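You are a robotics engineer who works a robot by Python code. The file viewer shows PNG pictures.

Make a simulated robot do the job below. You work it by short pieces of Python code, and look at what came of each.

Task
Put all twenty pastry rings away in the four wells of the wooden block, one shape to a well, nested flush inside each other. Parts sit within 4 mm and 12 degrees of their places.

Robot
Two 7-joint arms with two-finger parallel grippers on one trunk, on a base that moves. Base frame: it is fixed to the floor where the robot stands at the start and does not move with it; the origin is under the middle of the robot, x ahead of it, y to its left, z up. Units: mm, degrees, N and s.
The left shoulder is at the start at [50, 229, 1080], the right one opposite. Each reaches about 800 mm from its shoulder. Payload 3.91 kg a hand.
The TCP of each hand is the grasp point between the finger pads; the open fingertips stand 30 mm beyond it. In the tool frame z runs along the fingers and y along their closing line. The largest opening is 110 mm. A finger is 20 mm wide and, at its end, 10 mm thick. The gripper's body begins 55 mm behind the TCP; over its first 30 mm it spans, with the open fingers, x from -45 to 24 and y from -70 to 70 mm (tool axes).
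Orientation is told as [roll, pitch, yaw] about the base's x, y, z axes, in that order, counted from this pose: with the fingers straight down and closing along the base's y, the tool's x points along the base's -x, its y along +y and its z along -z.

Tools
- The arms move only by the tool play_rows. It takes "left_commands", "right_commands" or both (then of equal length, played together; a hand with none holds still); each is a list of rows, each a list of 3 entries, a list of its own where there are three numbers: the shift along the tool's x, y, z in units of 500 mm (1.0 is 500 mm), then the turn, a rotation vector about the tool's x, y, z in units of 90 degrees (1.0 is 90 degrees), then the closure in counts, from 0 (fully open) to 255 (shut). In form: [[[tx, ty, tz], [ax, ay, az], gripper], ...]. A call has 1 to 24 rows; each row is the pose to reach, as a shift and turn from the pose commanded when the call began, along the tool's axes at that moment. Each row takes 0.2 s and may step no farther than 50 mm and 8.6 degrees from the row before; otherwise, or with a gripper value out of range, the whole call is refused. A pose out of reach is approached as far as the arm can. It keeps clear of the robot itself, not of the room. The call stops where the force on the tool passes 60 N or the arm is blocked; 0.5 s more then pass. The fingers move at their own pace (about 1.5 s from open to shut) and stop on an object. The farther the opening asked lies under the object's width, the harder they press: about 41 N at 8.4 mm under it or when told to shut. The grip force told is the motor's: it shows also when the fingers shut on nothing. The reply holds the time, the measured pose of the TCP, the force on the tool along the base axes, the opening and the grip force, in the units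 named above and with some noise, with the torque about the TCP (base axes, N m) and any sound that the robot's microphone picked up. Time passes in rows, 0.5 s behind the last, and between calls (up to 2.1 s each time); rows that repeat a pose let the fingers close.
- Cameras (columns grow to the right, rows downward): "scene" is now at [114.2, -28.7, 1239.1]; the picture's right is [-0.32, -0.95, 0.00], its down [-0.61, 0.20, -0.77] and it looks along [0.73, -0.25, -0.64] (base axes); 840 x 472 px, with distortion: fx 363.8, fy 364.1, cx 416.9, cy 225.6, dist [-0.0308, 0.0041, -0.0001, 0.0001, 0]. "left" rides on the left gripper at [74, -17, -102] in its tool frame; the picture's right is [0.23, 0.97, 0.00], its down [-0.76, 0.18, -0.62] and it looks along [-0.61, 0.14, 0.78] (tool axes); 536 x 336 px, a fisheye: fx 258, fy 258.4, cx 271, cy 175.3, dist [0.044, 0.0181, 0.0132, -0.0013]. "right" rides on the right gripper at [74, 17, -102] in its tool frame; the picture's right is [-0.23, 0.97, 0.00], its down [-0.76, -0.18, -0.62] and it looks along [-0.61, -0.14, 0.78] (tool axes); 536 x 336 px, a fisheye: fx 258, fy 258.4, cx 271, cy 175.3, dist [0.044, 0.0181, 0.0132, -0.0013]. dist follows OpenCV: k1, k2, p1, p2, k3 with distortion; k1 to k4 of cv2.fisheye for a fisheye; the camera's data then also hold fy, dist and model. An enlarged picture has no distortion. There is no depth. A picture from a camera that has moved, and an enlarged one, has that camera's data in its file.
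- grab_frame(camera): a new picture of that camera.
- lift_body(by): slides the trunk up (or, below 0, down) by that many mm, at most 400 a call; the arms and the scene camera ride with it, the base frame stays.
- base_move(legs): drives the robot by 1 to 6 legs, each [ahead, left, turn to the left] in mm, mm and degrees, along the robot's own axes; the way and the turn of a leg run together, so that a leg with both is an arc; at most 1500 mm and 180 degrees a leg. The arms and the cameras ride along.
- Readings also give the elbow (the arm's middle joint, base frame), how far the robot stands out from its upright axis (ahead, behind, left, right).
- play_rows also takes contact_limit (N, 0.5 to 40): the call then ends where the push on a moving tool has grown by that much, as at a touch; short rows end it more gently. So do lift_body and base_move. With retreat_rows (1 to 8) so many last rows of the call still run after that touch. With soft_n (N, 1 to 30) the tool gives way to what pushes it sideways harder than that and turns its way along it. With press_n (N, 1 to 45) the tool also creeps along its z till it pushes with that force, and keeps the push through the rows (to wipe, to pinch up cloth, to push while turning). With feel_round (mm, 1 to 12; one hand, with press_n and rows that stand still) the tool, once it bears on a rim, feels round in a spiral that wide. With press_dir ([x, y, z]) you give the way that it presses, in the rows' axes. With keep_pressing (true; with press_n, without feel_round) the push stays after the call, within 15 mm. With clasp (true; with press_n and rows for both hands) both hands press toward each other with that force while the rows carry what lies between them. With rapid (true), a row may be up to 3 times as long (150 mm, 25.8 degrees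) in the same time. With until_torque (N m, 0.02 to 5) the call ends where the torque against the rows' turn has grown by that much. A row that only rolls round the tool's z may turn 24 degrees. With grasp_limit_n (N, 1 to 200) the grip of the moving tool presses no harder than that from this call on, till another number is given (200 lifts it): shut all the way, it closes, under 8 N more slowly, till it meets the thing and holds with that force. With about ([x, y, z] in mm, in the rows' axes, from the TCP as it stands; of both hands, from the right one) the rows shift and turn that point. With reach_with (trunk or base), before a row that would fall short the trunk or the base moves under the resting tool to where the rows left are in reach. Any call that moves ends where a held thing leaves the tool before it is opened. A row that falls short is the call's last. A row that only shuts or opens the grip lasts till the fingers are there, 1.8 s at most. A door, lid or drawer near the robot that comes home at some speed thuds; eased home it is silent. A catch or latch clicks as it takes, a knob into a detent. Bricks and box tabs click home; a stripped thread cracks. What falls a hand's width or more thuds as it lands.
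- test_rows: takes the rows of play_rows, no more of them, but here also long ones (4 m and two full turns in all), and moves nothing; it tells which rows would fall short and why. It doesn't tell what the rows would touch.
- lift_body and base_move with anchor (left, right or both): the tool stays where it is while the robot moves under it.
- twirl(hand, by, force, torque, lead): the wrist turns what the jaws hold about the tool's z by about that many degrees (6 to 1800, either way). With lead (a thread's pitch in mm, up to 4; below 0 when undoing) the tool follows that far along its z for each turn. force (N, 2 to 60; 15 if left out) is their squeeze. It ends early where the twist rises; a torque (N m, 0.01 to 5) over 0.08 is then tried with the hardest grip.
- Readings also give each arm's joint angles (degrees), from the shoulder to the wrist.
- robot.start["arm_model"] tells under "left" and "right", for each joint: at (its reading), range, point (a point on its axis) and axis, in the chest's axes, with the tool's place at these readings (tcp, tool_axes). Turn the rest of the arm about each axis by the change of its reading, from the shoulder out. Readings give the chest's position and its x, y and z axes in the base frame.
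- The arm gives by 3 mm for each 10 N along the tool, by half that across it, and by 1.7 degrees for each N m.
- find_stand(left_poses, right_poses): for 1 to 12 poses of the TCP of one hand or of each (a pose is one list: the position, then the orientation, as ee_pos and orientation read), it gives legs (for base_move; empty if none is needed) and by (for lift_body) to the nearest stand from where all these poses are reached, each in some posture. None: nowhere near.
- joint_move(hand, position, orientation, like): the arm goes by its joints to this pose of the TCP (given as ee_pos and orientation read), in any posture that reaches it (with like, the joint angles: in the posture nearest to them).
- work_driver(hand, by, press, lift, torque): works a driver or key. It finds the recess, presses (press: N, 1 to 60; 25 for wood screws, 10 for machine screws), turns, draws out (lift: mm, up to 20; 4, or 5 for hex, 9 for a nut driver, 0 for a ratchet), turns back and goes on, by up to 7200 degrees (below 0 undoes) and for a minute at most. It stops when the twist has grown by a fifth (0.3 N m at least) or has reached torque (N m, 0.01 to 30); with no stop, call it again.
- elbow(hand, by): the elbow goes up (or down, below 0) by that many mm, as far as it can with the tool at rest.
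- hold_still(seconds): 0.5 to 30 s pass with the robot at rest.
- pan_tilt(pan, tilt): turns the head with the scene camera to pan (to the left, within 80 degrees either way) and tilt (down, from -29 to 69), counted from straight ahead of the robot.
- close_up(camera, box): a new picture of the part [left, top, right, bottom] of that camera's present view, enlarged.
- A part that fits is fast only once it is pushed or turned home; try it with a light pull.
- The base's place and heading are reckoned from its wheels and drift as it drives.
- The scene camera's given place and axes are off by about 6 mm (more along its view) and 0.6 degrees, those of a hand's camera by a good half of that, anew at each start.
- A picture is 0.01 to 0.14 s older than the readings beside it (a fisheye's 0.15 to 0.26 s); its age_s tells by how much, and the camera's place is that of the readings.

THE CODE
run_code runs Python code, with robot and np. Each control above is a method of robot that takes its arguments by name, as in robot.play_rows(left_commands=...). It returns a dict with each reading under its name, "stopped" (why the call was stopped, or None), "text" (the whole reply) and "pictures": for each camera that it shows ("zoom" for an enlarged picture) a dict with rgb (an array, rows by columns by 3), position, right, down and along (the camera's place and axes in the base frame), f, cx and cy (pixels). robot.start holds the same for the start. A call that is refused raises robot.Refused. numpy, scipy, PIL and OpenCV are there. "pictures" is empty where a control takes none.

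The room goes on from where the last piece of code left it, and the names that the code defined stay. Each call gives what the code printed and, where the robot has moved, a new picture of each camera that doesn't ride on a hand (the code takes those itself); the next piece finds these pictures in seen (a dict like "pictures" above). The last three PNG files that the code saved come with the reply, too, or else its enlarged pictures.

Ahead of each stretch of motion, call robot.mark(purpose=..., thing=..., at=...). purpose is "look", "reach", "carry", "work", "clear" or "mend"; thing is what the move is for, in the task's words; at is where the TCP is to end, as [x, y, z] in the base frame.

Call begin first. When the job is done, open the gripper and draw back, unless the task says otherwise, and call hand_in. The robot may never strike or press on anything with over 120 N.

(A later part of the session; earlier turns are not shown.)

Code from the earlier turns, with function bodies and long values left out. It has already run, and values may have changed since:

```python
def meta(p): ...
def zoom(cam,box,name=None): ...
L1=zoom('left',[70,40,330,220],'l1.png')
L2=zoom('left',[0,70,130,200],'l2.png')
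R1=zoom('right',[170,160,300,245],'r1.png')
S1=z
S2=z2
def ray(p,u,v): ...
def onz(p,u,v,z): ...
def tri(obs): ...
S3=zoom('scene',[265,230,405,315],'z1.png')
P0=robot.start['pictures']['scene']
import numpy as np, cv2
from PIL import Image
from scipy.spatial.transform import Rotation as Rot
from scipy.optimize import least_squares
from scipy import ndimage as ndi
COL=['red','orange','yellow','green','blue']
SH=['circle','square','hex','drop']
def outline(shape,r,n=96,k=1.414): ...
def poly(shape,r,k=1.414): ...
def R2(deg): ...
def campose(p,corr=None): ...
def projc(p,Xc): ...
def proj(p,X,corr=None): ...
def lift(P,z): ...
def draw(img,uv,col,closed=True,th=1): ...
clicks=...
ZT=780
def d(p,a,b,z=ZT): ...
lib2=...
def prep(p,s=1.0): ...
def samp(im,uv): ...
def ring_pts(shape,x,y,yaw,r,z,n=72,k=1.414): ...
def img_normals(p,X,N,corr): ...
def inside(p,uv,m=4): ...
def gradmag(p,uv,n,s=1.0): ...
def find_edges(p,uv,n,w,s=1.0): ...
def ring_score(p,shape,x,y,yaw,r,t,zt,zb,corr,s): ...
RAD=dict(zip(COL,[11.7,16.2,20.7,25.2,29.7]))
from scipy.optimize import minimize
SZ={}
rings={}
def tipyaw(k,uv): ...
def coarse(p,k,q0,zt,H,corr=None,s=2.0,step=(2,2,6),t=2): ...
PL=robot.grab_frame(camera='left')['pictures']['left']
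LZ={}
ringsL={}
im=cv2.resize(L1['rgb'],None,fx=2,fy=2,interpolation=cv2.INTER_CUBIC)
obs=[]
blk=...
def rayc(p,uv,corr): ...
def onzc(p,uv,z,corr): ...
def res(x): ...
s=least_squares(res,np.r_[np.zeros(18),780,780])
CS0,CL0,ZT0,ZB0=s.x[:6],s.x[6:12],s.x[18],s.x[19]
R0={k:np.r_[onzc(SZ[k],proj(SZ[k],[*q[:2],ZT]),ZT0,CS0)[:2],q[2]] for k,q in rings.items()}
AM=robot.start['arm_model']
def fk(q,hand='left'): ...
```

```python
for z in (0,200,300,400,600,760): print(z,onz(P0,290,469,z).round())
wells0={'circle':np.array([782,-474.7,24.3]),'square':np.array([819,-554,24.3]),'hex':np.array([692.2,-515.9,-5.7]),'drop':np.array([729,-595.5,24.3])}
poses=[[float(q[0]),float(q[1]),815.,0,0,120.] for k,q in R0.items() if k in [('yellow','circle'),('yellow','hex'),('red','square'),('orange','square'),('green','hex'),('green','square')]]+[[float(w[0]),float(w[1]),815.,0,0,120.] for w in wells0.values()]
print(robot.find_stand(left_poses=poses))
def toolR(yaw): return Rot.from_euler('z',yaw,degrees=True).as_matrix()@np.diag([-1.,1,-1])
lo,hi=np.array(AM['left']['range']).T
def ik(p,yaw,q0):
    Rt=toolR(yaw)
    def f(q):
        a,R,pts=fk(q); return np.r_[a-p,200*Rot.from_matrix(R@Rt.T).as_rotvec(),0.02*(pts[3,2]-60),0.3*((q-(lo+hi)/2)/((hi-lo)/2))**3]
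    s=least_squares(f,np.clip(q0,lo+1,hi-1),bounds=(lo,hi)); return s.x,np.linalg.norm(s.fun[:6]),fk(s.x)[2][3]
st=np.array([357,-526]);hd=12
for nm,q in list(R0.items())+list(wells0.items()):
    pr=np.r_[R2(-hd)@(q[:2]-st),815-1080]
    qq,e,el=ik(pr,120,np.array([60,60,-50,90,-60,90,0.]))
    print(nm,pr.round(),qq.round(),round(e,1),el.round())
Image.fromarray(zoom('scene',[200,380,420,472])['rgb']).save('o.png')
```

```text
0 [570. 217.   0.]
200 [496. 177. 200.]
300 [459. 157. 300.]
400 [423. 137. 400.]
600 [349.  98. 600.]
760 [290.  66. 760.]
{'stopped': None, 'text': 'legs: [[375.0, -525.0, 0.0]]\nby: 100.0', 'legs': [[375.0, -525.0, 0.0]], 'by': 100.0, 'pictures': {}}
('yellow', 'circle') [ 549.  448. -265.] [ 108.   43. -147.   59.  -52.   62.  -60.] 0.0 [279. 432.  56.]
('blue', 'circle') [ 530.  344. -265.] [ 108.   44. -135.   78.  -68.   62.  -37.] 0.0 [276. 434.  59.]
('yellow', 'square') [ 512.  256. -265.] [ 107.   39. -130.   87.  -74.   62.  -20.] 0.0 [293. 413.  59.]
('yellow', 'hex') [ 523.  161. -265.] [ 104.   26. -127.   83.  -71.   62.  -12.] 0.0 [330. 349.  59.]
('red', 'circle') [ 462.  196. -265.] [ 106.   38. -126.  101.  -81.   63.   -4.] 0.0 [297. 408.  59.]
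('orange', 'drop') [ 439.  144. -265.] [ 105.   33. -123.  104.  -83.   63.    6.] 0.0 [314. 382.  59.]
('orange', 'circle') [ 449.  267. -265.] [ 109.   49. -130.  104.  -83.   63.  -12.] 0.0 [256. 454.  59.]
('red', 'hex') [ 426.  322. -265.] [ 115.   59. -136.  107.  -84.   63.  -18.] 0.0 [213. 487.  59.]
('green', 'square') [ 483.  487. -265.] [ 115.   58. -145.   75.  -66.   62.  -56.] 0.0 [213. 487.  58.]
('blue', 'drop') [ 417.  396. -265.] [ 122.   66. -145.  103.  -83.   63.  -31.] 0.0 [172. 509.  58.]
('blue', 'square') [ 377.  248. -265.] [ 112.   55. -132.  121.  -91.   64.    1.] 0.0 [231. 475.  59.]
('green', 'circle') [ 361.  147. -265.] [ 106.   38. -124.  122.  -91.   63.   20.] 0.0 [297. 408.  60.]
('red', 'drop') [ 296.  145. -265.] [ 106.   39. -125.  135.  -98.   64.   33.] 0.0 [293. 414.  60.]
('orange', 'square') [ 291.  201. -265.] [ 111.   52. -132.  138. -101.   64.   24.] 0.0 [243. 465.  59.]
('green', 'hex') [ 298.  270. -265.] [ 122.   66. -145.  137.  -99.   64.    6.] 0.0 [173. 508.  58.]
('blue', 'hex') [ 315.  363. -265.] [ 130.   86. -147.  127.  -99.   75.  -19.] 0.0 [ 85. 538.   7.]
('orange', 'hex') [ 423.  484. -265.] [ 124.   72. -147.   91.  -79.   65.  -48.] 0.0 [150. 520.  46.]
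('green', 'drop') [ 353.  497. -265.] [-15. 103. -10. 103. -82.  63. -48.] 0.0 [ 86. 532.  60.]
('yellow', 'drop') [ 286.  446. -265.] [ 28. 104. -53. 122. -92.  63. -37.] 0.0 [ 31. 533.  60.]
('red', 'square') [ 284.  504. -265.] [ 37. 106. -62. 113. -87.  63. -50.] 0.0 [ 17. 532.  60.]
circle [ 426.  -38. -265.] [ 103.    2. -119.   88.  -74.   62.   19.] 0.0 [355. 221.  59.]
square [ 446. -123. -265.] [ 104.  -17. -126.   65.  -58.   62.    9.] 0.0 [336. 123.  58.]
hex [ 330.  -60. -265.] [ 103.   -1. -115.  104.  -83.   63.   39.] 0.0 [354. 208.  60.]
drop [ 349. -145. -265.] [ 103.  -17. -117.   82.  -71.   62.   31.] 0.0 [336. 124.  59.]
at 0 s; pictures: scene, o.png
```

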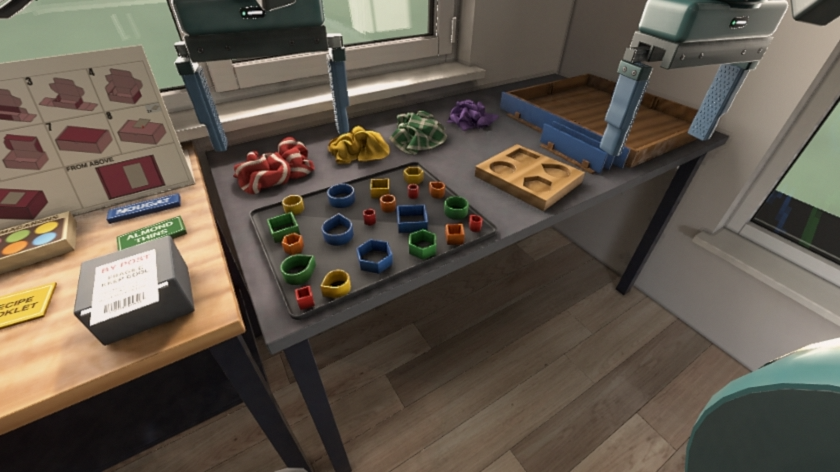

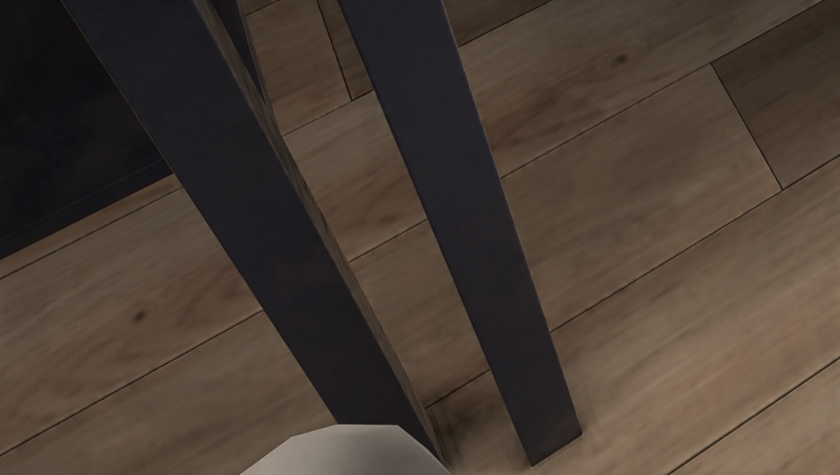

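```python
robot.mark(purpose='reach',thing='pastry rings on the tray',at=[832,-452,1109])
r=robot.base_move(legs=[[302,-583,12]])
print(r['text'])
r=robot.pan_tilt(pan=12,tilt=54)
print(r['text'])
PL=robot.grab_frame(camera='left')['pictures']['left']; print(meta(PL))
Image.fromarray(cv2.resize(PL['rgb'],None,fx=2,fy=2,interpolation=cv2.INTER_CUBIC)).save('h.png')
```

```text
time_s: 5.7
left_ee_pos: [824.4, -449.9, 1108.1]
left_orientation: [0.1, 0.0, 11.4]
left_wrist_force: [-0.6, 0.1, -0.4]
left_wrist_torque: [-0.01, 0.01, -0.01]
left_opening: 110.2
left_finger_force: 0.1
left_joint angles: [111.9, 5.5, -81.5, 64.6, -74.0, 108.4, -116.5]
left_elbow: [638.4, -239.2, 1200.1]
right_ee_pos: [776.8, -835.1, 1105.1]
right_orientation: [0.1, 0.0, 11.3]
right_wrist_force: [0.3, -0.2, -0.6]
right_wrist_torque: [0.0, 0.01, -0.03]
right_opening: 110.3
right_finger_force: 0.1
right_joint angles: [-5.8, 121.4, 25.4, 105.2, -54.8, 97.4, -153.6]
right_elbow: [533.1, -1001.9, 1247.2]
trunk travel left (down, up): [-300.0, 203.0]
robot x, y, heading: [349.8, -540.4, 11.3]
stands out: [527.0, 295.0, 305.0, 562.0]
chest position: [352.3, -538.6, 1080.3]
chest axes: [[0.9804, 0.1971, -0.0001], [-0.1971, 0.9804, -0.0003], [0.0, 0.0003, 1.0]]
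head pan, tilt: [-18.6, 39.9]
time_s: 7.0
left_ee_pos: [824.6, -450.3, 1108.1]
left_orientation: [0.1, 0.0, 11.4]
left_wrist_force: [-1.2, -0.2, 0.0]
left_wrist_torque: [0.01, 0.01, -0.01]
left_opening: 110.2
left_finger_force: 0.1
left_joint angles: [111.9, 5.5, -81.5, 64.6, -74.0, 108.4, -116.5]
left_elbow: [634.5, -236.5, 1198.5]
right_ee_pos: [776.9, -835.5, 1105.0]
right_orientation: [0.1, 0.0, 11.3]
right_wrist_force: [0.3, -1.0, 0.1]
right_wrist_torque: [-0.04, -0.01, -0.02]
right_opening: 110.3
right_finger_force: 0.0
right_joint angles: [-5.8, 121.4, 25.4, 105.2, -54.8, 97.4, -153.6]
right_elbow: [533.1, -1001.9, 1247.2]
trunk travel left (down, up): [-300.0, 203.0]
robot x, y, heading: [349.9, -540.5, 11.3]
stands out: [526.0, 295.0, 305.0, 562.0]
chest position: [352.4, -538.9, 1080.3]
chest axes: [[0.9804, 0.197, 0.0], [-0.197, 0.9804, 0.0], [0.0, 0.0, 1.0]]
head pan, tilt: [12.1, 54.0]
{'position': array([ 756.2, -480.6, 1211.5]), 'right': array([-4.157e-01,  9.095e-01,  2.000e-04]), 'down': array([0.7109, 0.3248, 0.6237]), 'along': array([ 0.5672,  0.2595, -0.7817]), 'f': 258.0, 'cx': 271.0, 'cy': 175.3, 'fy': 258.4, 'dist': array([ 0.044 ,  0.0181,  0.0132, -0.0013]), 'model': 'fisheye', 'age_s': 0.221}
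at 7 s; pictures: scene, h.png
```

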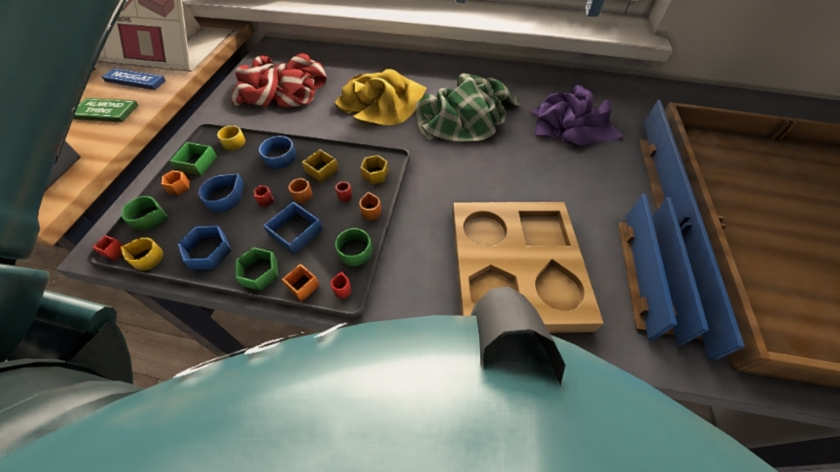

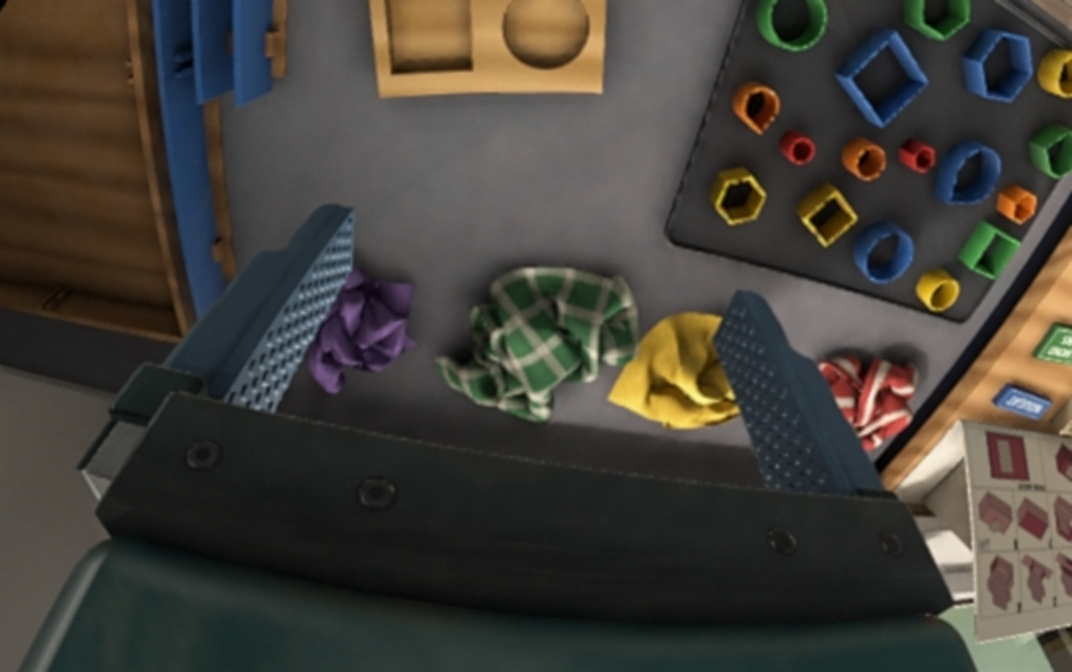

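```python
lib3 = r'''
PAR={};PRI={};GR=[]
def addp(n,v,sig=None,mean=None):
    PAR[n]=np.array(v,float).ravel()
    PRI[n]=(np.array(v if mean is None else mean,float).ravel(),np.broadcast_to(np.array(1e3 if sig is None else sig,float),PAR[n].shape).copy())
def rv(v):
    return cv2.Rodrigues(np.radians(np.asarray(v,float)))[0]
def gcam(g,P):
    o,R=g['pose0']; c=P[g['cam']]
    o=o+R@c[:3]; R=R@rv(c[3:])
    if g.get('shot'):
        s=P[g['shot']]; o=o+s[:3]; R=rv(s[3:])@R
    if g.get('drift'):
        s=P[g['drift']]; Rz=rv([0,0,s[2]]); c0=np.array([700,-300,0.]); o=Rz@(o-c0)+c0+[s[0],s[1],0]; R=Rz@R
    return o,R
WOFF={'circle':(1,1),'square':(1,-1),'hex':(-1,1),'drop':(-1,-1)}
def gmodel(g,P):
    """world points of the group's edge samples"""
    kind=g['kind']; D=P['dims']  # r0, step, wall, H, ztray(top of rings), zblock, rwell, depth
    q=P[g['obj']]
    if kind=='block':
        return lift((g['U']*P['bsize'])@R2(q[2]).T+q[:2],D[5])
    if kind=='well':
        r=D[6]; z=D[5]-D[7]*g['bot']
    else:
        r=D[0]+D[1]*g['size']-D[2]*g['inn']
        z=(D[4] if kind=='tray' else D[5]-D[7]+D[3] if kind=='placed' else 0)-D[3]*g['bot']
    U=g['U']*np.reshape(r,(-1,1))
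    if kind=='held':   # q: x,y,yaw,z,rx,ry in the upright tool frame g['T']
        X=np.c_[U@R2(q[2]).T,z]@rv([q[4],q[5],0]).T+[q[0],q[1],q[3]]
        return X@g['T'][1].T+g['T'][0]
    return np.c_[U@R2(q[2]).T+q[:2],z]
def gproj(g,P,X=None):
    o,R=gcam(g,P); X=gmodel(g,P) if X is None else X
    return projc(g['pic'],(X-o)@R)
def gdeps(g):
    d=[g['cam'],g['obj'],'dims']
    if g['kind']=='block': d.append('bsize')
    for k in('shot','drift'):
        if g.get(k): d.append(g[k])
    return d
def mkgroup(pic,cam,shot,kind,obj,shape=None,size=0,drift=None,n=72,T=None,parts=None,mask=None):
    g=dict(pic=pic,cam=cam,shot=shot,kind=kind,obj=obj,size=size,drift=drift,pose0=campose(pic),shape=shape,T=T,mask=mask)
    if kind=='block':
        U,N=outline('square',1,n); parts=[(0,0)]
    else: U,N=outline(shape,1,n)
    if parts is None: parts=[(0,0),(0,1)] if kind=='well' else [(0,0),(1,0)] if kind=='placed' else [(0,0),(1,0),(0,1)]
    g['U0']=np.vstack([U]*len(parts)); g['N0']=np.vstack([N]*len(parts))
    g['inn0']=np.repeat([p[0] for p in parts],len(U)); g['bot0']=np.repeat([p[1] for p in parts],len(U))
    return g
def gsel(g,m):
    for k in('U','N','inn','bot'): g[k]=g[k+'0'][m]
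def gnormals(g,P):
    X=gmodel(g,P); q=P[g['obj']]; N=lift(g['N']@R2(q[2]).T,0)
    if g['kind']=='held': N=N@g['T'][1].T
    T=np.c_[-N[:,1],N[:,0],np.zeros(len(N))]
    uv=gproj(g,P,X); t=gproj(g,P,X+T*.2)-uv; t/=np.linalg.norm(t,axis=1)[:,None]; n=np.c_[t[:,1],-t[:,0]]
    o,R=gcam(g,P); mmpx=np.linalg.norm(gproj(g,P,X+R[:,0]*.2)-uv,axis=1)/.2
    return X,N,uv,n,mmpx,o
def gvisible(g,P):
    gsel(g,np.ones(len(g['U0']),bool)); X,N,uv,n,ppm,o=gnormals(g,P)
    v=(o-X); v/=np.linalg.norm(v,axis=1)[:,None]; face=(v*N).sum(1)
    ok=inside(g['pic'],uv,6)
    if g['kind']=='well': ok&=(g['bot']==0)|(face<-0.15)
    else: ok&=(g['bot']==0)|(face>0.15)
    if g.get('mask') is not None:
        m=g['mask']; ij=np.clip(np.round(uv).astype(int),0,[m.shape[1]-1,m.shape[0]-1]); ok&=~m[ij[:,1],ij[:,0]]
    gsel(g,ok); return ok
def gmeasure(g,P,wmm=0.9,thr=1.5):
    ok=gvisible(g,P)
    if ok.sum()<6: g['e']=None; return
    X,N,uv,n,ppm,o=gnormals(g,P); w=max(1.75,float(np.median(ppm))*wmm)
    e,s=find_edges(g['pic'],uv,n,w,1.0 if np.median(ppm)<6 else 1.5)
    k=s>thr; idx=np.where(ok)[0][k]; m=np.zeros(len(ok),bool); m[idx]=True; gsel(g,m)
    if k.sum()<6: g['e']=None; return
    g['e']=e[k]; g['n']=n[k]; g['ppm']=ppm[k]; g['sig']=np.hypot(0.25*ppm[k],0.6)*np.where(s[k]>4,1,1.6)*np.where(g['bot']>0,1.5,1); g['frac']=k.mean()
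def gres(g,P): return ((gproj(g,P)-g['e'])*g['n']).sum(1)/g['sig']
def solve(groups,free=None,iters=3,infl=3.0):
    groups=[g for g in groups if g.get('e') is not None]
    names=[]
    for g in groups:
        for d in gdeps(g):
            if d not in names and (free is None or d in free): names.append(d)
    off={};n=0
    for d in names: off[d]=n;n+=len(PAR[d])
    if n==0: return {}
    for it in range(iters):
        Hs=np.zeros((n,n));b=np.zeros(n)
        for g in groups:
            r=gres(g,PAR); w=1/np.sqrt(1+(r/1.2)**2)/infl; J=[];ix=[]
            for d in gdeps(g):
                if d not in off: continue
                v=PAR[d]
                for i in range(len(v)):
                    v[i]+=1e-3; J.append((gres(g,PAR)-r)/1e-3); v[i]-=1e-3; ix.append(off[d]+i)
            if not ix: continue
            J=np.array(J).T*w[:,None]; Hs[np.ix_(ix,ix)]+=J.T@J; b[ix]+=J.T@(r*w)
        for d in names:
            m,s=PRI[d]; i=np.arange(off[d],off[d]+len(m)); Hs[i,i]+=1/s**2; b[i]+=(PAR[d]-m)/s**2
        dx=np.linalg.solve(Hs,-b)
        for d in names: PAR[d]+=dx[off[d]:off[d]+len(PAR[d])]
    sd=np.sqrt(np.diag(np.linalg.inv(Hs)))
    return {d:sd[off[d]:off[d]+len(PAR[d])] for d in names}
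def gscore(g,P,s=2.0):
    X,N,uv,n,ppm,o=gnormals(g,P)
    return np.sqrt(gradmag(g['pic'],uv,n,s)).mean()
def gcoarse(gs,name,idx,rng,step,s=2.5):
    """grid then simplex search over two or three entries of one parameter"""
    gs=[g for g in gs if gvisible(g,PAR).sum()>=6]
    if not gs: return 0
    v=PAR[name]; v0=v.copy()
    def f(x):
        v[idx]=x; return -sum(gscore(g,PAR,s) for g in gs)/len(gs)
    best=(1e9,None)
    ax=np.arange(-rng,rng+.01,step)
    for a in ax:
        for b_ in ax:
            x=v0[idx].copy(); x[0]+=a; x[1]+=b_; c=f(x)
            if c<best[0]: best=(c,x)
    from scipy.optimize import minimize
    r=minimize(f,best[1],method='Nelder-Mead',options=dict(initial_simplex=best[1]+np.vstack([np.zeros(len(idx)),np.diag([step/2,step/2,2.,1,1,1][:len(idx)])]),xatol=.03,fatol=.001))
    v[idx]=r.x; return -r.fun
def gdraw(gs,pic,sc=2,edges=True):
    im=cv2.resize(pic['rgb'],None,fx=sc,fy=sc,interpolation=cv2.INTER_CUBIC)
    for g0 in gs:
        g=dict(g0); g['pic']=pic; g['pose0']=campose(pic)
        if pic is not g0['pic']: g['mask']=None
        if gvisible(g,PAR).sum()==0: continue
        for u in gproj(g,PAR): cv2.circle(im,tuple(np.round(((u+.5)*sc-.5)*16).astype(int).tolist()),16,(255,255,255),-1,cv2.LINE_AA,4)
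    return im
def grms(g):
    if g.get('e') is None: return None
    r=gres(g,PAR)*g['sig']/g['ppm']; return round(float(np.median(np.abs(r))),2)
'''
open('lib3.py','w').write(lib3); exec(lib3)
addp('scene',CS0,[4,4,7,.4,.4,.4],np.zeros(6)); addp('left',CL0,[2,2,3,.25,.25,.25],np.zeros(6))
addp('dims',[11.75,4.5,2,25,ZT0,ZB0,32.2,15],[2,1,1,5,30,30,3,10]); addp('bsize',[99.5,87],10)
addp('drift0',[0,0,0],[15,15,1.5])
SHOTSIG=[.4,.4,.4,.06,.06,.06]
for s_ in('s0','l0','s1','l1'): addp(s_,np.zeros(6),SHOTSIG)
def nm(k): return k[0]+'_'+k[1]
for k,q in R0.items(): addp(nm(k),q,[100,100,100 if k[1]!='circle' else .01])
for s_,w in wells0.items(): addp('w_'+s_,w,[100,100,100 if s_!='circle' else .01])
addp('block',[755,-535,24.3],100)
G0=[mkgroup(SZ[k],'scene','s0','tray',nm(k),k[1],COL.index(k[0]),'drift0') for k in SZ]
G0+=[mkgroup(LZ[k],'left','l0','tray',nm(k),k[1],COL.index(k[0]),'drift0') for k in LZ]
GB0=[mkgroup(pic,c,sh,'well','w_'+s_,s_,drift='drift0') for s_ in SH for pic,c,sh in((S2,'scene','s0'),(L2,'left','l0'))]+[mkgroup(pic,c,sh,'block','block',drift='drift0',n=120) for pic,c,sh in((S2,'scene','s0'),(L2,'left','l0'))]
for s_ in SH: print(gcoarse([g for g in GB0 if g['obj']=='w_'+s_ and g['cam']=='scene'],'w_'+s_,[0,1],4,1),PAR['w_'+s_])
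for w in (2,1.2,.9,.9):
    for g in G0+GB0: gmeasure(g,PAR,w)
    sd=solve(G0+GB0,iters=2)
for n_ in('scene','left','dims','bsize','block','w_circle','w_square','w_hex','w_drop'): print(n_,PAR[n_].round(2),sd[n_].round(2))
print([grms(g) for g in G0+GB0])
Image.fromarray(gdraw([g for g in GB0 if g['cam']=='scene'],S2)).save('o.png')
Image.fromarray(gdraw([g for g in G0 if g['cam']=='scene'],S3)).save('o2.png')
```

```text
2.9191763401031494 [ 783.9489851  -474.56996126   24.3       ]
2.976435422897339 [ 819.71042252 -554.58555222   24.3       ]
3.346052885055542 [ 692.77699871 -515.7964715    -5.7       ]
3.0946967601776123 [ 729.20458984 -595.33300781   24.3       ]
scene [-1.760e+00 -3.420e+00 -1.022e+01  5.100e-01 -1.000e-02 -2.700e-01] [2.4  2.74 4.46 0.08 0.17 0.15]
left [-0.43 -0.87  1.95 -0.01 -0.1  -0.04] [1.82 1.89 2.71 0.1  0.14 0.17]
dims [ 11.29   4.46   1.85  25.57 795.93 796.09  32.01  14.67] [0.19 0.07 0.05 0.43 7.11 7.12 0.54 0.34]
bsize [99.   87.03] [1.65 1.47]
block [ 752.77 -531.62   24.45] [14.6  14.15  1.46]
w_circle [ 779.92 -471.32   24.3 ] [1.411e+01 1.375e+01 1.000e-02]
w_square [ 815.94 -550.6    24.36] [15.19 14.55  1.58]
w_hex [ 689.71 -512.29   -5.88] [14.08 13.93  1.67]
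w_drop [ 725.88 -591.39   23.87] [15.24 14.64  1.75]
[0.09, 0.06, 0.05, 0.1, 0.05, 0.05, 0.08, 0.12, 0.06, 0.08, 0.06, 0.08, 0.06, 0.09, 0.12, 0.15, 0.11, 0.09, 0.08, 0.11, 0.05, 0.05, 0.07, 0.18, 0.13, 0.14, 0.12, 0.07, 0.13, 0.16, 0.18, 0.1, 0.07, 0.07, 0.15, 0.08, 0.22, 0.13, 0.23, 0.13, 0.2, 0.07, 0.2, 0.08, 0.18]
at 7 s; pictures: o.png, o2.png
```

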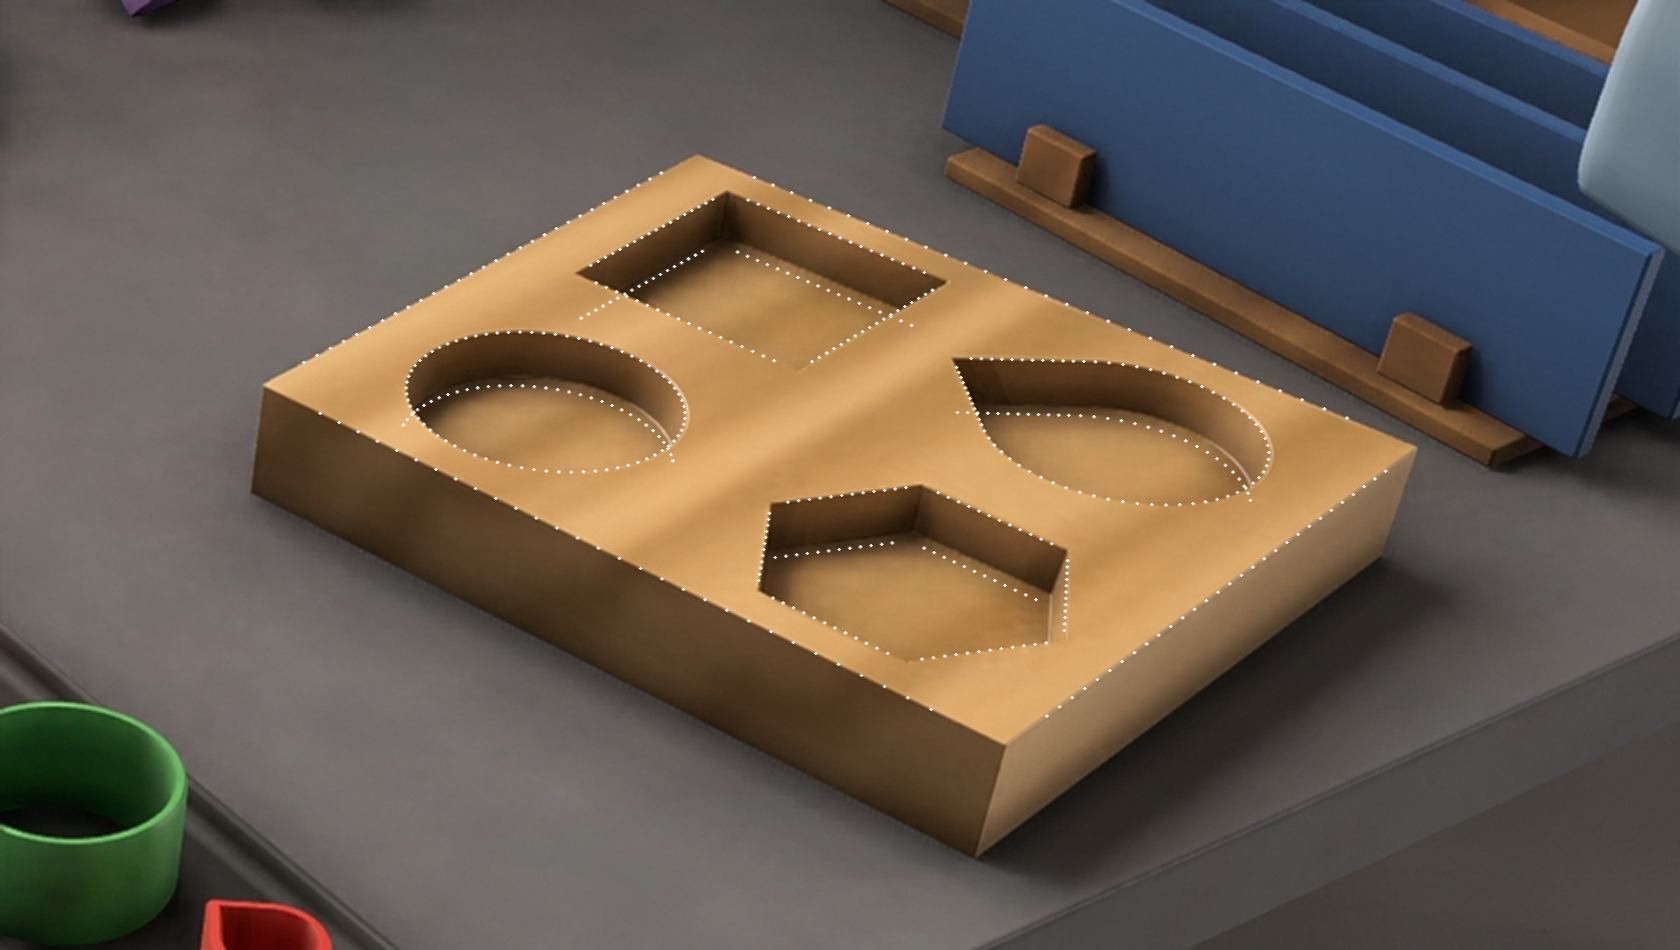

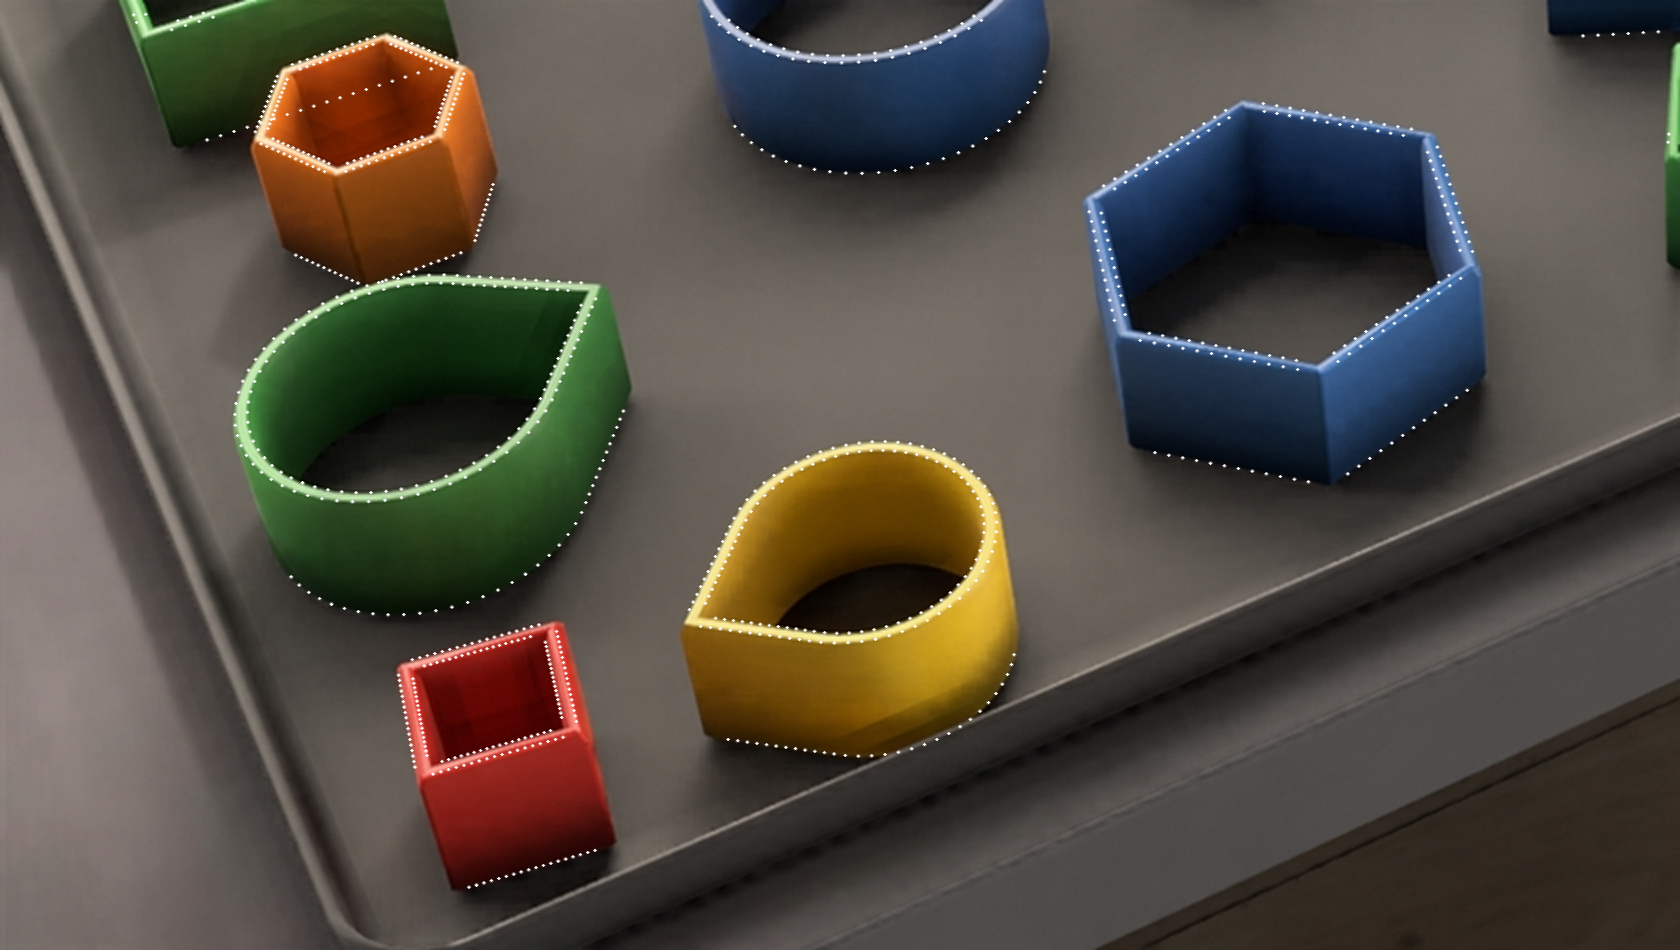

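```python
PAR['dims'][7]=12; PRI['dims'][0][7]=12
P1=robot.grab_frame(camera='scene')['pictures']['scene']
KEYS=list(clicks)
def zoom_at(cam,full,X,half=None):
    uv=proj(full,X,PAR[cam]); h,w=full['rgb'].shape[:2]
    hx,hy=(70,40) if cam=='scene' else (half or 45,)*2
    if not(0<uv[0]<w and 0<uv[1]<h): return None
    u=np.clip(uv[0],hx,w-hx); v=np.clip(uv[1],hy,h-hy)
    return zoom(cam,[u-hx,v-hy,u+hx,v+hy])
D=PAR['dims']
G1=[]
for k in KEYS:
    z=zoom_at('scene',P1,[*PAR[nm(k)][:2],D[4]-10]); G1.append(mkgroup(z,'scene','s1','tray',nm(k),k[1],COL.index(k[0])))
GW1=[]
for s_ in ('circle','square','drop'):
    z=zoom_at('scene',P1,[*PAR['w_'+s_][:2],D[5]]); GW1.append(mkgroup(z,'scene','s1','well','w_'+s_,s_))
G1L=[]
for k in [('green','circle'),('blue','square'),('orange','drop'),('red','circle'),('yellow','hex'),('yellow','square'),('orange','circle'),('red','hex'),('blue','circle'),('blue','drop'),('blue','hex')]:
    z=zoom_at('left',PL,[*PAR[nm(k)][:2],D[4]-10])
    if z is not None: G1L.append(mkgroup(z,'left','l1','tray',nm(k),k[1],COL.index(k[0])))
for s_ in ('circle','square'):
    z=zoom_at('left',PL,[*PAR['w_'+s_][:2],D[5]]); G1L.append(mkgroup(z,'left','l1','well','w_'+s_,s_))
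# coarse offsets per picture, then pull the fit to them
def pre(gs,rng=16,step=2):
    for g in gs:
        v0=PAR[g['obj']].copy(); sc=gcoarse([g],g['obj'],[0,1],rng,step,3.0); dv=PAR[g['obj']]-v0
        gmeasure(g,PAR,1.0); PAR[g['obj']][:]=v0; print(g['cam'],g['obj'],dv[:2].round(1),round(sc,2))
pre(G1+GW1+G1L)
```

```text
scene yellow_circle [-1.1  2.9] 3.75
scene blue_circle [-1.8  1.9] 3.56
scene yellow_square [-1.8  3.2] 3.7
scene yellow_hex [-2.   2.2] 3.84
scene red_circle [-2.   2.5] 3.97
scene orange_drop [-2.2  2.6] 4.08
scene orange_circle [-1.9  2.4] 3.93
scene red_hex [-1.6  1.9] 3.43
scene green_square [-1.5  3.2] 3.3
scene blue_drop [-1.4  2.3] 3.06
scene blue_square [-1.8  2.2] 3.33
scene green_circle [-2.1  2.8] 3.47
scene red_drop [-2.   2.9] 3.5
scene orange_square [-1.7  2.8] 3.85
scene green_hex [-1.7  2.7] 3.11
scene blue_hex [-2.   3.7] 3.06
scene orange_hex [-1.5  3.2] 3.61
scene green_drop [-0.9  3. ] 2.76
scene yellow_drop [-1.1  2.8] 3.58
scene red_square [0.9 3.2] 2.9
scene w_circle [-2.2  2.6] 2.79
scene w_square [-2.4  2.6] 2.86
scene w_drop [-2.5  2.5] 2.8
left green_circle [-1.8  5.3] 3.01
left blue_square [-2.2  6.9] 3.22
left orange_drop [-2.3  5.3] 3.53
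left red_circle [-1.  6.] 3.2
left yellow_hex [-0.3  4.4] 3.89
left yellow_square [0.  6.5] 3.87
left orange_circle [-1.1  7.1] 3.56
left red_hex [-1.6  7.1] 3.29
left blue_circle [-0.6  7.8] 3.09
left blue_drop [-2.1  8. ] 3.07
left blue_hex [-2.5  7.9] 3.29
left w_circle [-0.8  3.1] 3.55
left w_square [-1.1  3.1] 3.13
at 7 s; pictures: 094_zoom.png, 095_zoom.png, 096_zoom.png
```

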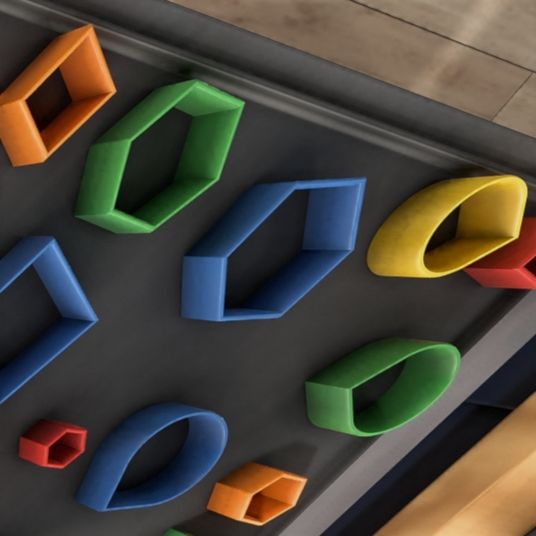

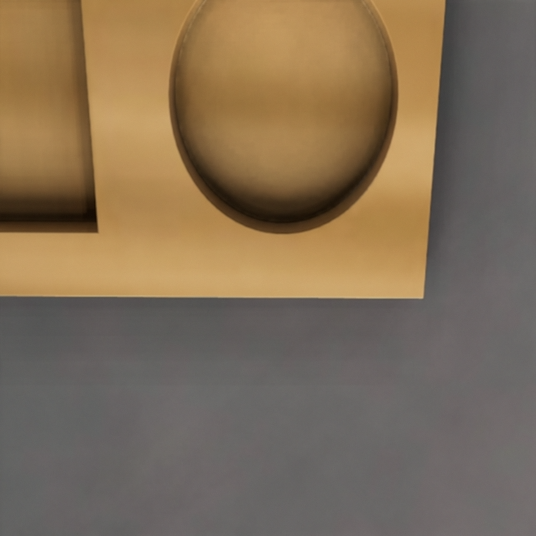

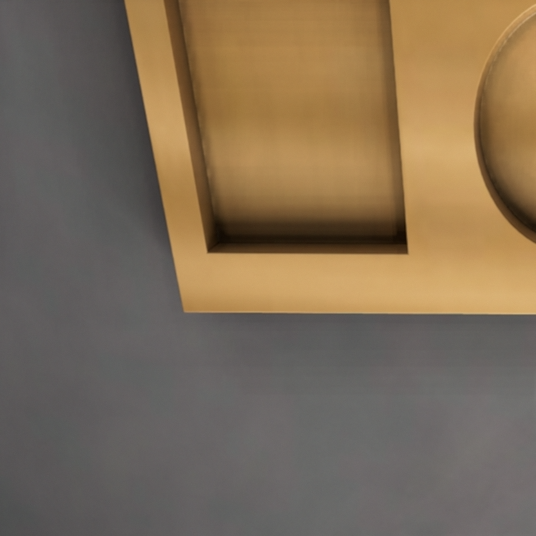

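```python
ALL=G0+GB0+G1+GW1+G1L
sd=solve(ALL,iters=4)
for w in (1.2,.9):
    for g in ALL: gmeasure(g,PAR,w)
    sd=solve(ALL,iters=2)
np.set_printoptions(suppress=True,linewidth=150)
for n_ in('scene','left','drift0','s0','l0','s1','l1','dims','bsize','block','w_circle','w_square','w_hex','w_drop'): print(n_,PAR[n_].round(2),sd[n_].round(2))
print([grms(g) for g in ALL])
def rad(k): return PAR['dims'][0]+PAR['dims'][1]*COL.index(k[0])
def dense(P,n=1.0):
    out=[]
    for a,b in zip(P,np.roll(P,-1,0)):
        m=max(1,int(np.linalg.norm(b-a)/n)); out.append(a+(b-a)*np.arange(m)[:,None]/m)
    return np.vstack(out)
def clearance(k,yaw,others,gap=6):
    """least distance of the open fingers to other rings; hand yaw: closing line along yaw+90"""
    c=PAR[nm(k)][:2]; r=rad(k); best=99
    for o in others:
        if o==k: continue
        q=PAR[nm(o)]; P=(dense(poly(o[1],rad(o)))@R2(q[2]).T+q[:2]-c)@R2(yaw)
        dx=np.maximum(np.abs(P[:,0])-10,0); dy=np.maximum(np.abs(P[:,1])-(r+gap+11),0)
        best=min(best,np.hypot(dx,dy).min())
    return best
for k in KEYS:
    q=PAR[nm(k)]; per={'circle':15,'square':90,'hex':60,'drop':180}[k[1]]
    y0={'circle':0,'square':q[2],'hex':q[2]+30,'drop':q[2]}[k[1]]%per
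    print(k,q.round(1),[(round(y),round(clearance(k,y,KEYS))) for y in np.arange(y0,180,per)])
Image.fromarray(gdraw([g for g in GB0 if g['cam']=='scene'],S2,1)).save('o.png')
```

```text
scene [ -1.53  -3.85 -11.85   0.5   -0.02  -0.31] [1.42 1.62 1.9  0.05 0.12 0.13]
left [-0.29 -1.14  2.07 -0.03 -0.14 -0.12] [1.51 1.85 2.43 0.05 0.11 0.14]
drift0 [-2.12  4.31 -0.17] [3.01 3.6  0.06]
s0 [ 0.01 -0.08 -0.19 -0.02 -0.02 -0.01] [0.39 0.39 0.36 0.05 0.05 0.05]
l0 [-0.01  0.09  0.57  0.02 -0.03 -0.  ] [0.39 0.39 0.34 0.05 0.05 0.05]
s1 [-0.02  0.09  0.25  0.01  0.02  0.01] [0.39 0.39 0.36 0.05 0.05 0.05]
l1 [ 0.02 -0.1  -0.62 -0.04  0.02  0.01] [0.39 0.39 0.34 0.05 0.05 0.05]
dims [ 11.3    4.48   1.77  25.71 795.37 795.16  32.34  14.09] [0.08 0.03 0.03 0.19 3.99 3.99 0.23 0.23]
bsize [99.5  87.59] [0.71 0.66]
block [ 751.55 -529.55   24.34] [2.25 1.49 0.24]
w_circle [ 779.02 -469.03   24.3 ] [2.39 1.53 0.01]
w_square [ 814.98 -548.78   24.26] [2.62 1.58 0.32]
w_hex [ 688.17 -509.82   -6.12] [1.91 1.42 0.89]
w_drop [ 724.41 -589.7    24.03] [2.12 1.54 0.61]
[0.09, 0.06, 0.13, 0.14, 0.08, 0.07, 0.09, 0.06, 0.06, 0.07, 0.07, 0.08, 0.05, 0.09, 0.11, 0.13, 0.06, 0.07, 0.06, 0.17, 0.11, 0.05, 0.15, 0.16, 0.11, 0.08, 0.13, 0.07, 0.07, 0.19, 0.22, 0.08, 0.08, 0.13, 0.2, 0.08, 0.38, 0.09, 0.23, 0.15, 0.21, 0.08, 0.25, 0.08, 0.19, 0.06, 0.06, 0.12, 0.09, 0.07, 0.05, 0.06, 0.19, 0.14, 0.08, 0.18, 0.09, 0.11, 0.15, 0.19, 0.16, 0.1, 0.1, 0.1, 0.09, 0.13, 0.11, 0.15, 0.13, 0.13, 0.09, 0.07, 0.07, 0.1, 0.1, 0.12, 0.13, 0.16, 0.18, 0.09, 0.11]
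('yellow', 'circle') [797.5  30.3   5.6] [(0, 33), (15, 29), (30, 20), (45, 12), (60, 7), (75, 6), (90, 6), (105, 6), (120, 15), (135, 24), (150, 30), (165, 33)]
('blue', 'circle') [800.2 -74.9   3.6] [(0, 19), (15, 21), (30, 26), (45, 34), (60, 35), (75, 35), (90, 34), (105, 38), (120, 40), (135, 28), (150, 20), (165, 20)]
('yellow', 'square') [ 801.6 -164.8   75. ] [(75, 9), (165, 22)]
('yellow', 'hex') [ 831.1 -255.9   41. ] [(11, 31), (71, 21), (131, 25)]
('red', 'circle') [ 765.5 -233.4   12. ] [(0, 11), (15, 11), (30, 13), (45, 17), (60, 19), (75, 20), (90, 19), (105, 20), (120, 18), (135, 13), (150, 11), (165, 12)]
('orange', 'drop') [ 753.6 -288.9   35.6] [(36, 21)]
('orange', 'circle') [ 738.2 -166.9    3.5] [(0, 18), (15, 14), (30, 14), (45, 9), (60, 6), (75, 8), (90, 2), (105, 1), (120, 1), (135, 3), (150, 9), (165, 17)]
('red', 'hex') [ 703.8 -117.8   78.9] [(49, 14), (109, 32), (169, 15)]
('green', 'square') [725.5  54.4  10.5] [(11, 34), (101, 2)]
('blue', 'drop') [680.3 -47.7 -14. ] [(166, 22)]
('blue', 'square') [ 671. -200.   76.] [(76, 8), (166, 30)]
('green', 'circle') [ 677.4 -302.1   11.4] [(0, 25), (15, 27), (30, 31), (45, 30), (60, 23), (75, 13), (90, 7), (105, 8), (120, 7), (135, 16), (150, 26), (165, 26)]
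('red', 'drop') [ 614.1 -318.1   20.4] [(20, 6)]
('orange', 'square') [ 597.3 -264.3  -16.6] [(73, 25), (163, 7)]
('green', 'hex') [ 590.2 -194.8    9.6] [(40, 11), (100, 8), (160, 7)]
('blue', 'hex') [ 587.5 -100.7   27.3] [(57, 24), (117, 31), (177, 20)]
('orange', 'hex') [667.5  39.5  12.8] [(43, 9), (103, 2), (163, 11)]
('green', 'drop') [596.8  38.1 -68.2] [(112, 11)]
('yellow', 'drop') [541.5 -25.2 107.1] [(107, 24)]
('red', 'square') [527.9  30.7   3.2] [(3, 0), (93, 16)]
at 7 s; pictures: o.png
```

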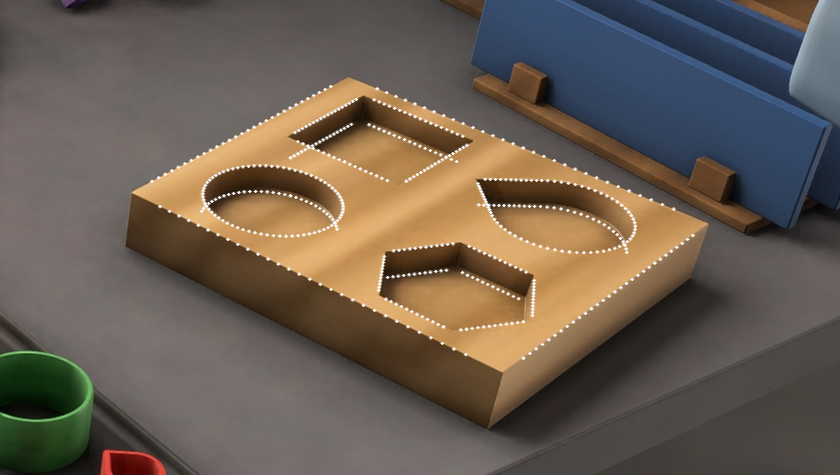

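```python
def eul(o): return Rot.from_euler('xyz',o,degrees=True).as_matrix()@np.diag([-1.,1,-1])
LAST=r
tp=np.array(LAST['left_ee_pos']); tR=eul(LAST['left_orientation'])
o,Rc=campose(PL); print('cam in tool',tR.T@(o-tp)); print((tR.T@Rc).T.round(4))
p0=robot.start; o_,R_=campose(L1); t0=eul(p0['left_orientation']); print('cam in tool',t0.T@(o_-np.array(p0['left_ee_pos']))); print((t0.T@R_).T.round(4))
ims=[]
FZ=[]
for sgn in(-1,1):
    uv=proj(PL,tp+tR@np.array([0,sgn*58,20])); z=zoom('left',[uv[0]-45,uv[1]-45,uv[0]+45,uv[1]+45]); FZ.append(z)
    im=cv2.resize(z['rgb'],None,fx=1.5,fy=1.5,interpolation=cv2.INTER_CUBIC)
    for c,col in((None,(255,255,0)),(PAR['left'],(255,0,0))):
        X=np.array([[10,55,0],[10,55,30],[-10,55,30],[-10,55,0],[-10,55,30],[10,55,30],[10,65,30]])*[1,sgn,1]
        draw(im,(proj(z,tp+X@tR.T,c)+.5)*1.5-.5,col,False)
    ims.append(im)
Image.fromarray(np.hstack(ims)).save('o.png')
```

```text
cam in tool [  73.03956576  -16.00196291 -103.42808621]
[[ 0.2278  0.9737  0.0015]
 [-0.7611  0.179  -0.6234]
 [-0.6073  0.1409  0.7819]]
cam in tool [ 75.20467304 -17.16907402 -99.96889541]
[[ 0.2267  0.974   0.0013]
 [-0.7599  0.1777 -0.6253]
 [-0.6093  0.1407  0.7804]]
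at 7 s; pictures: o.png
```

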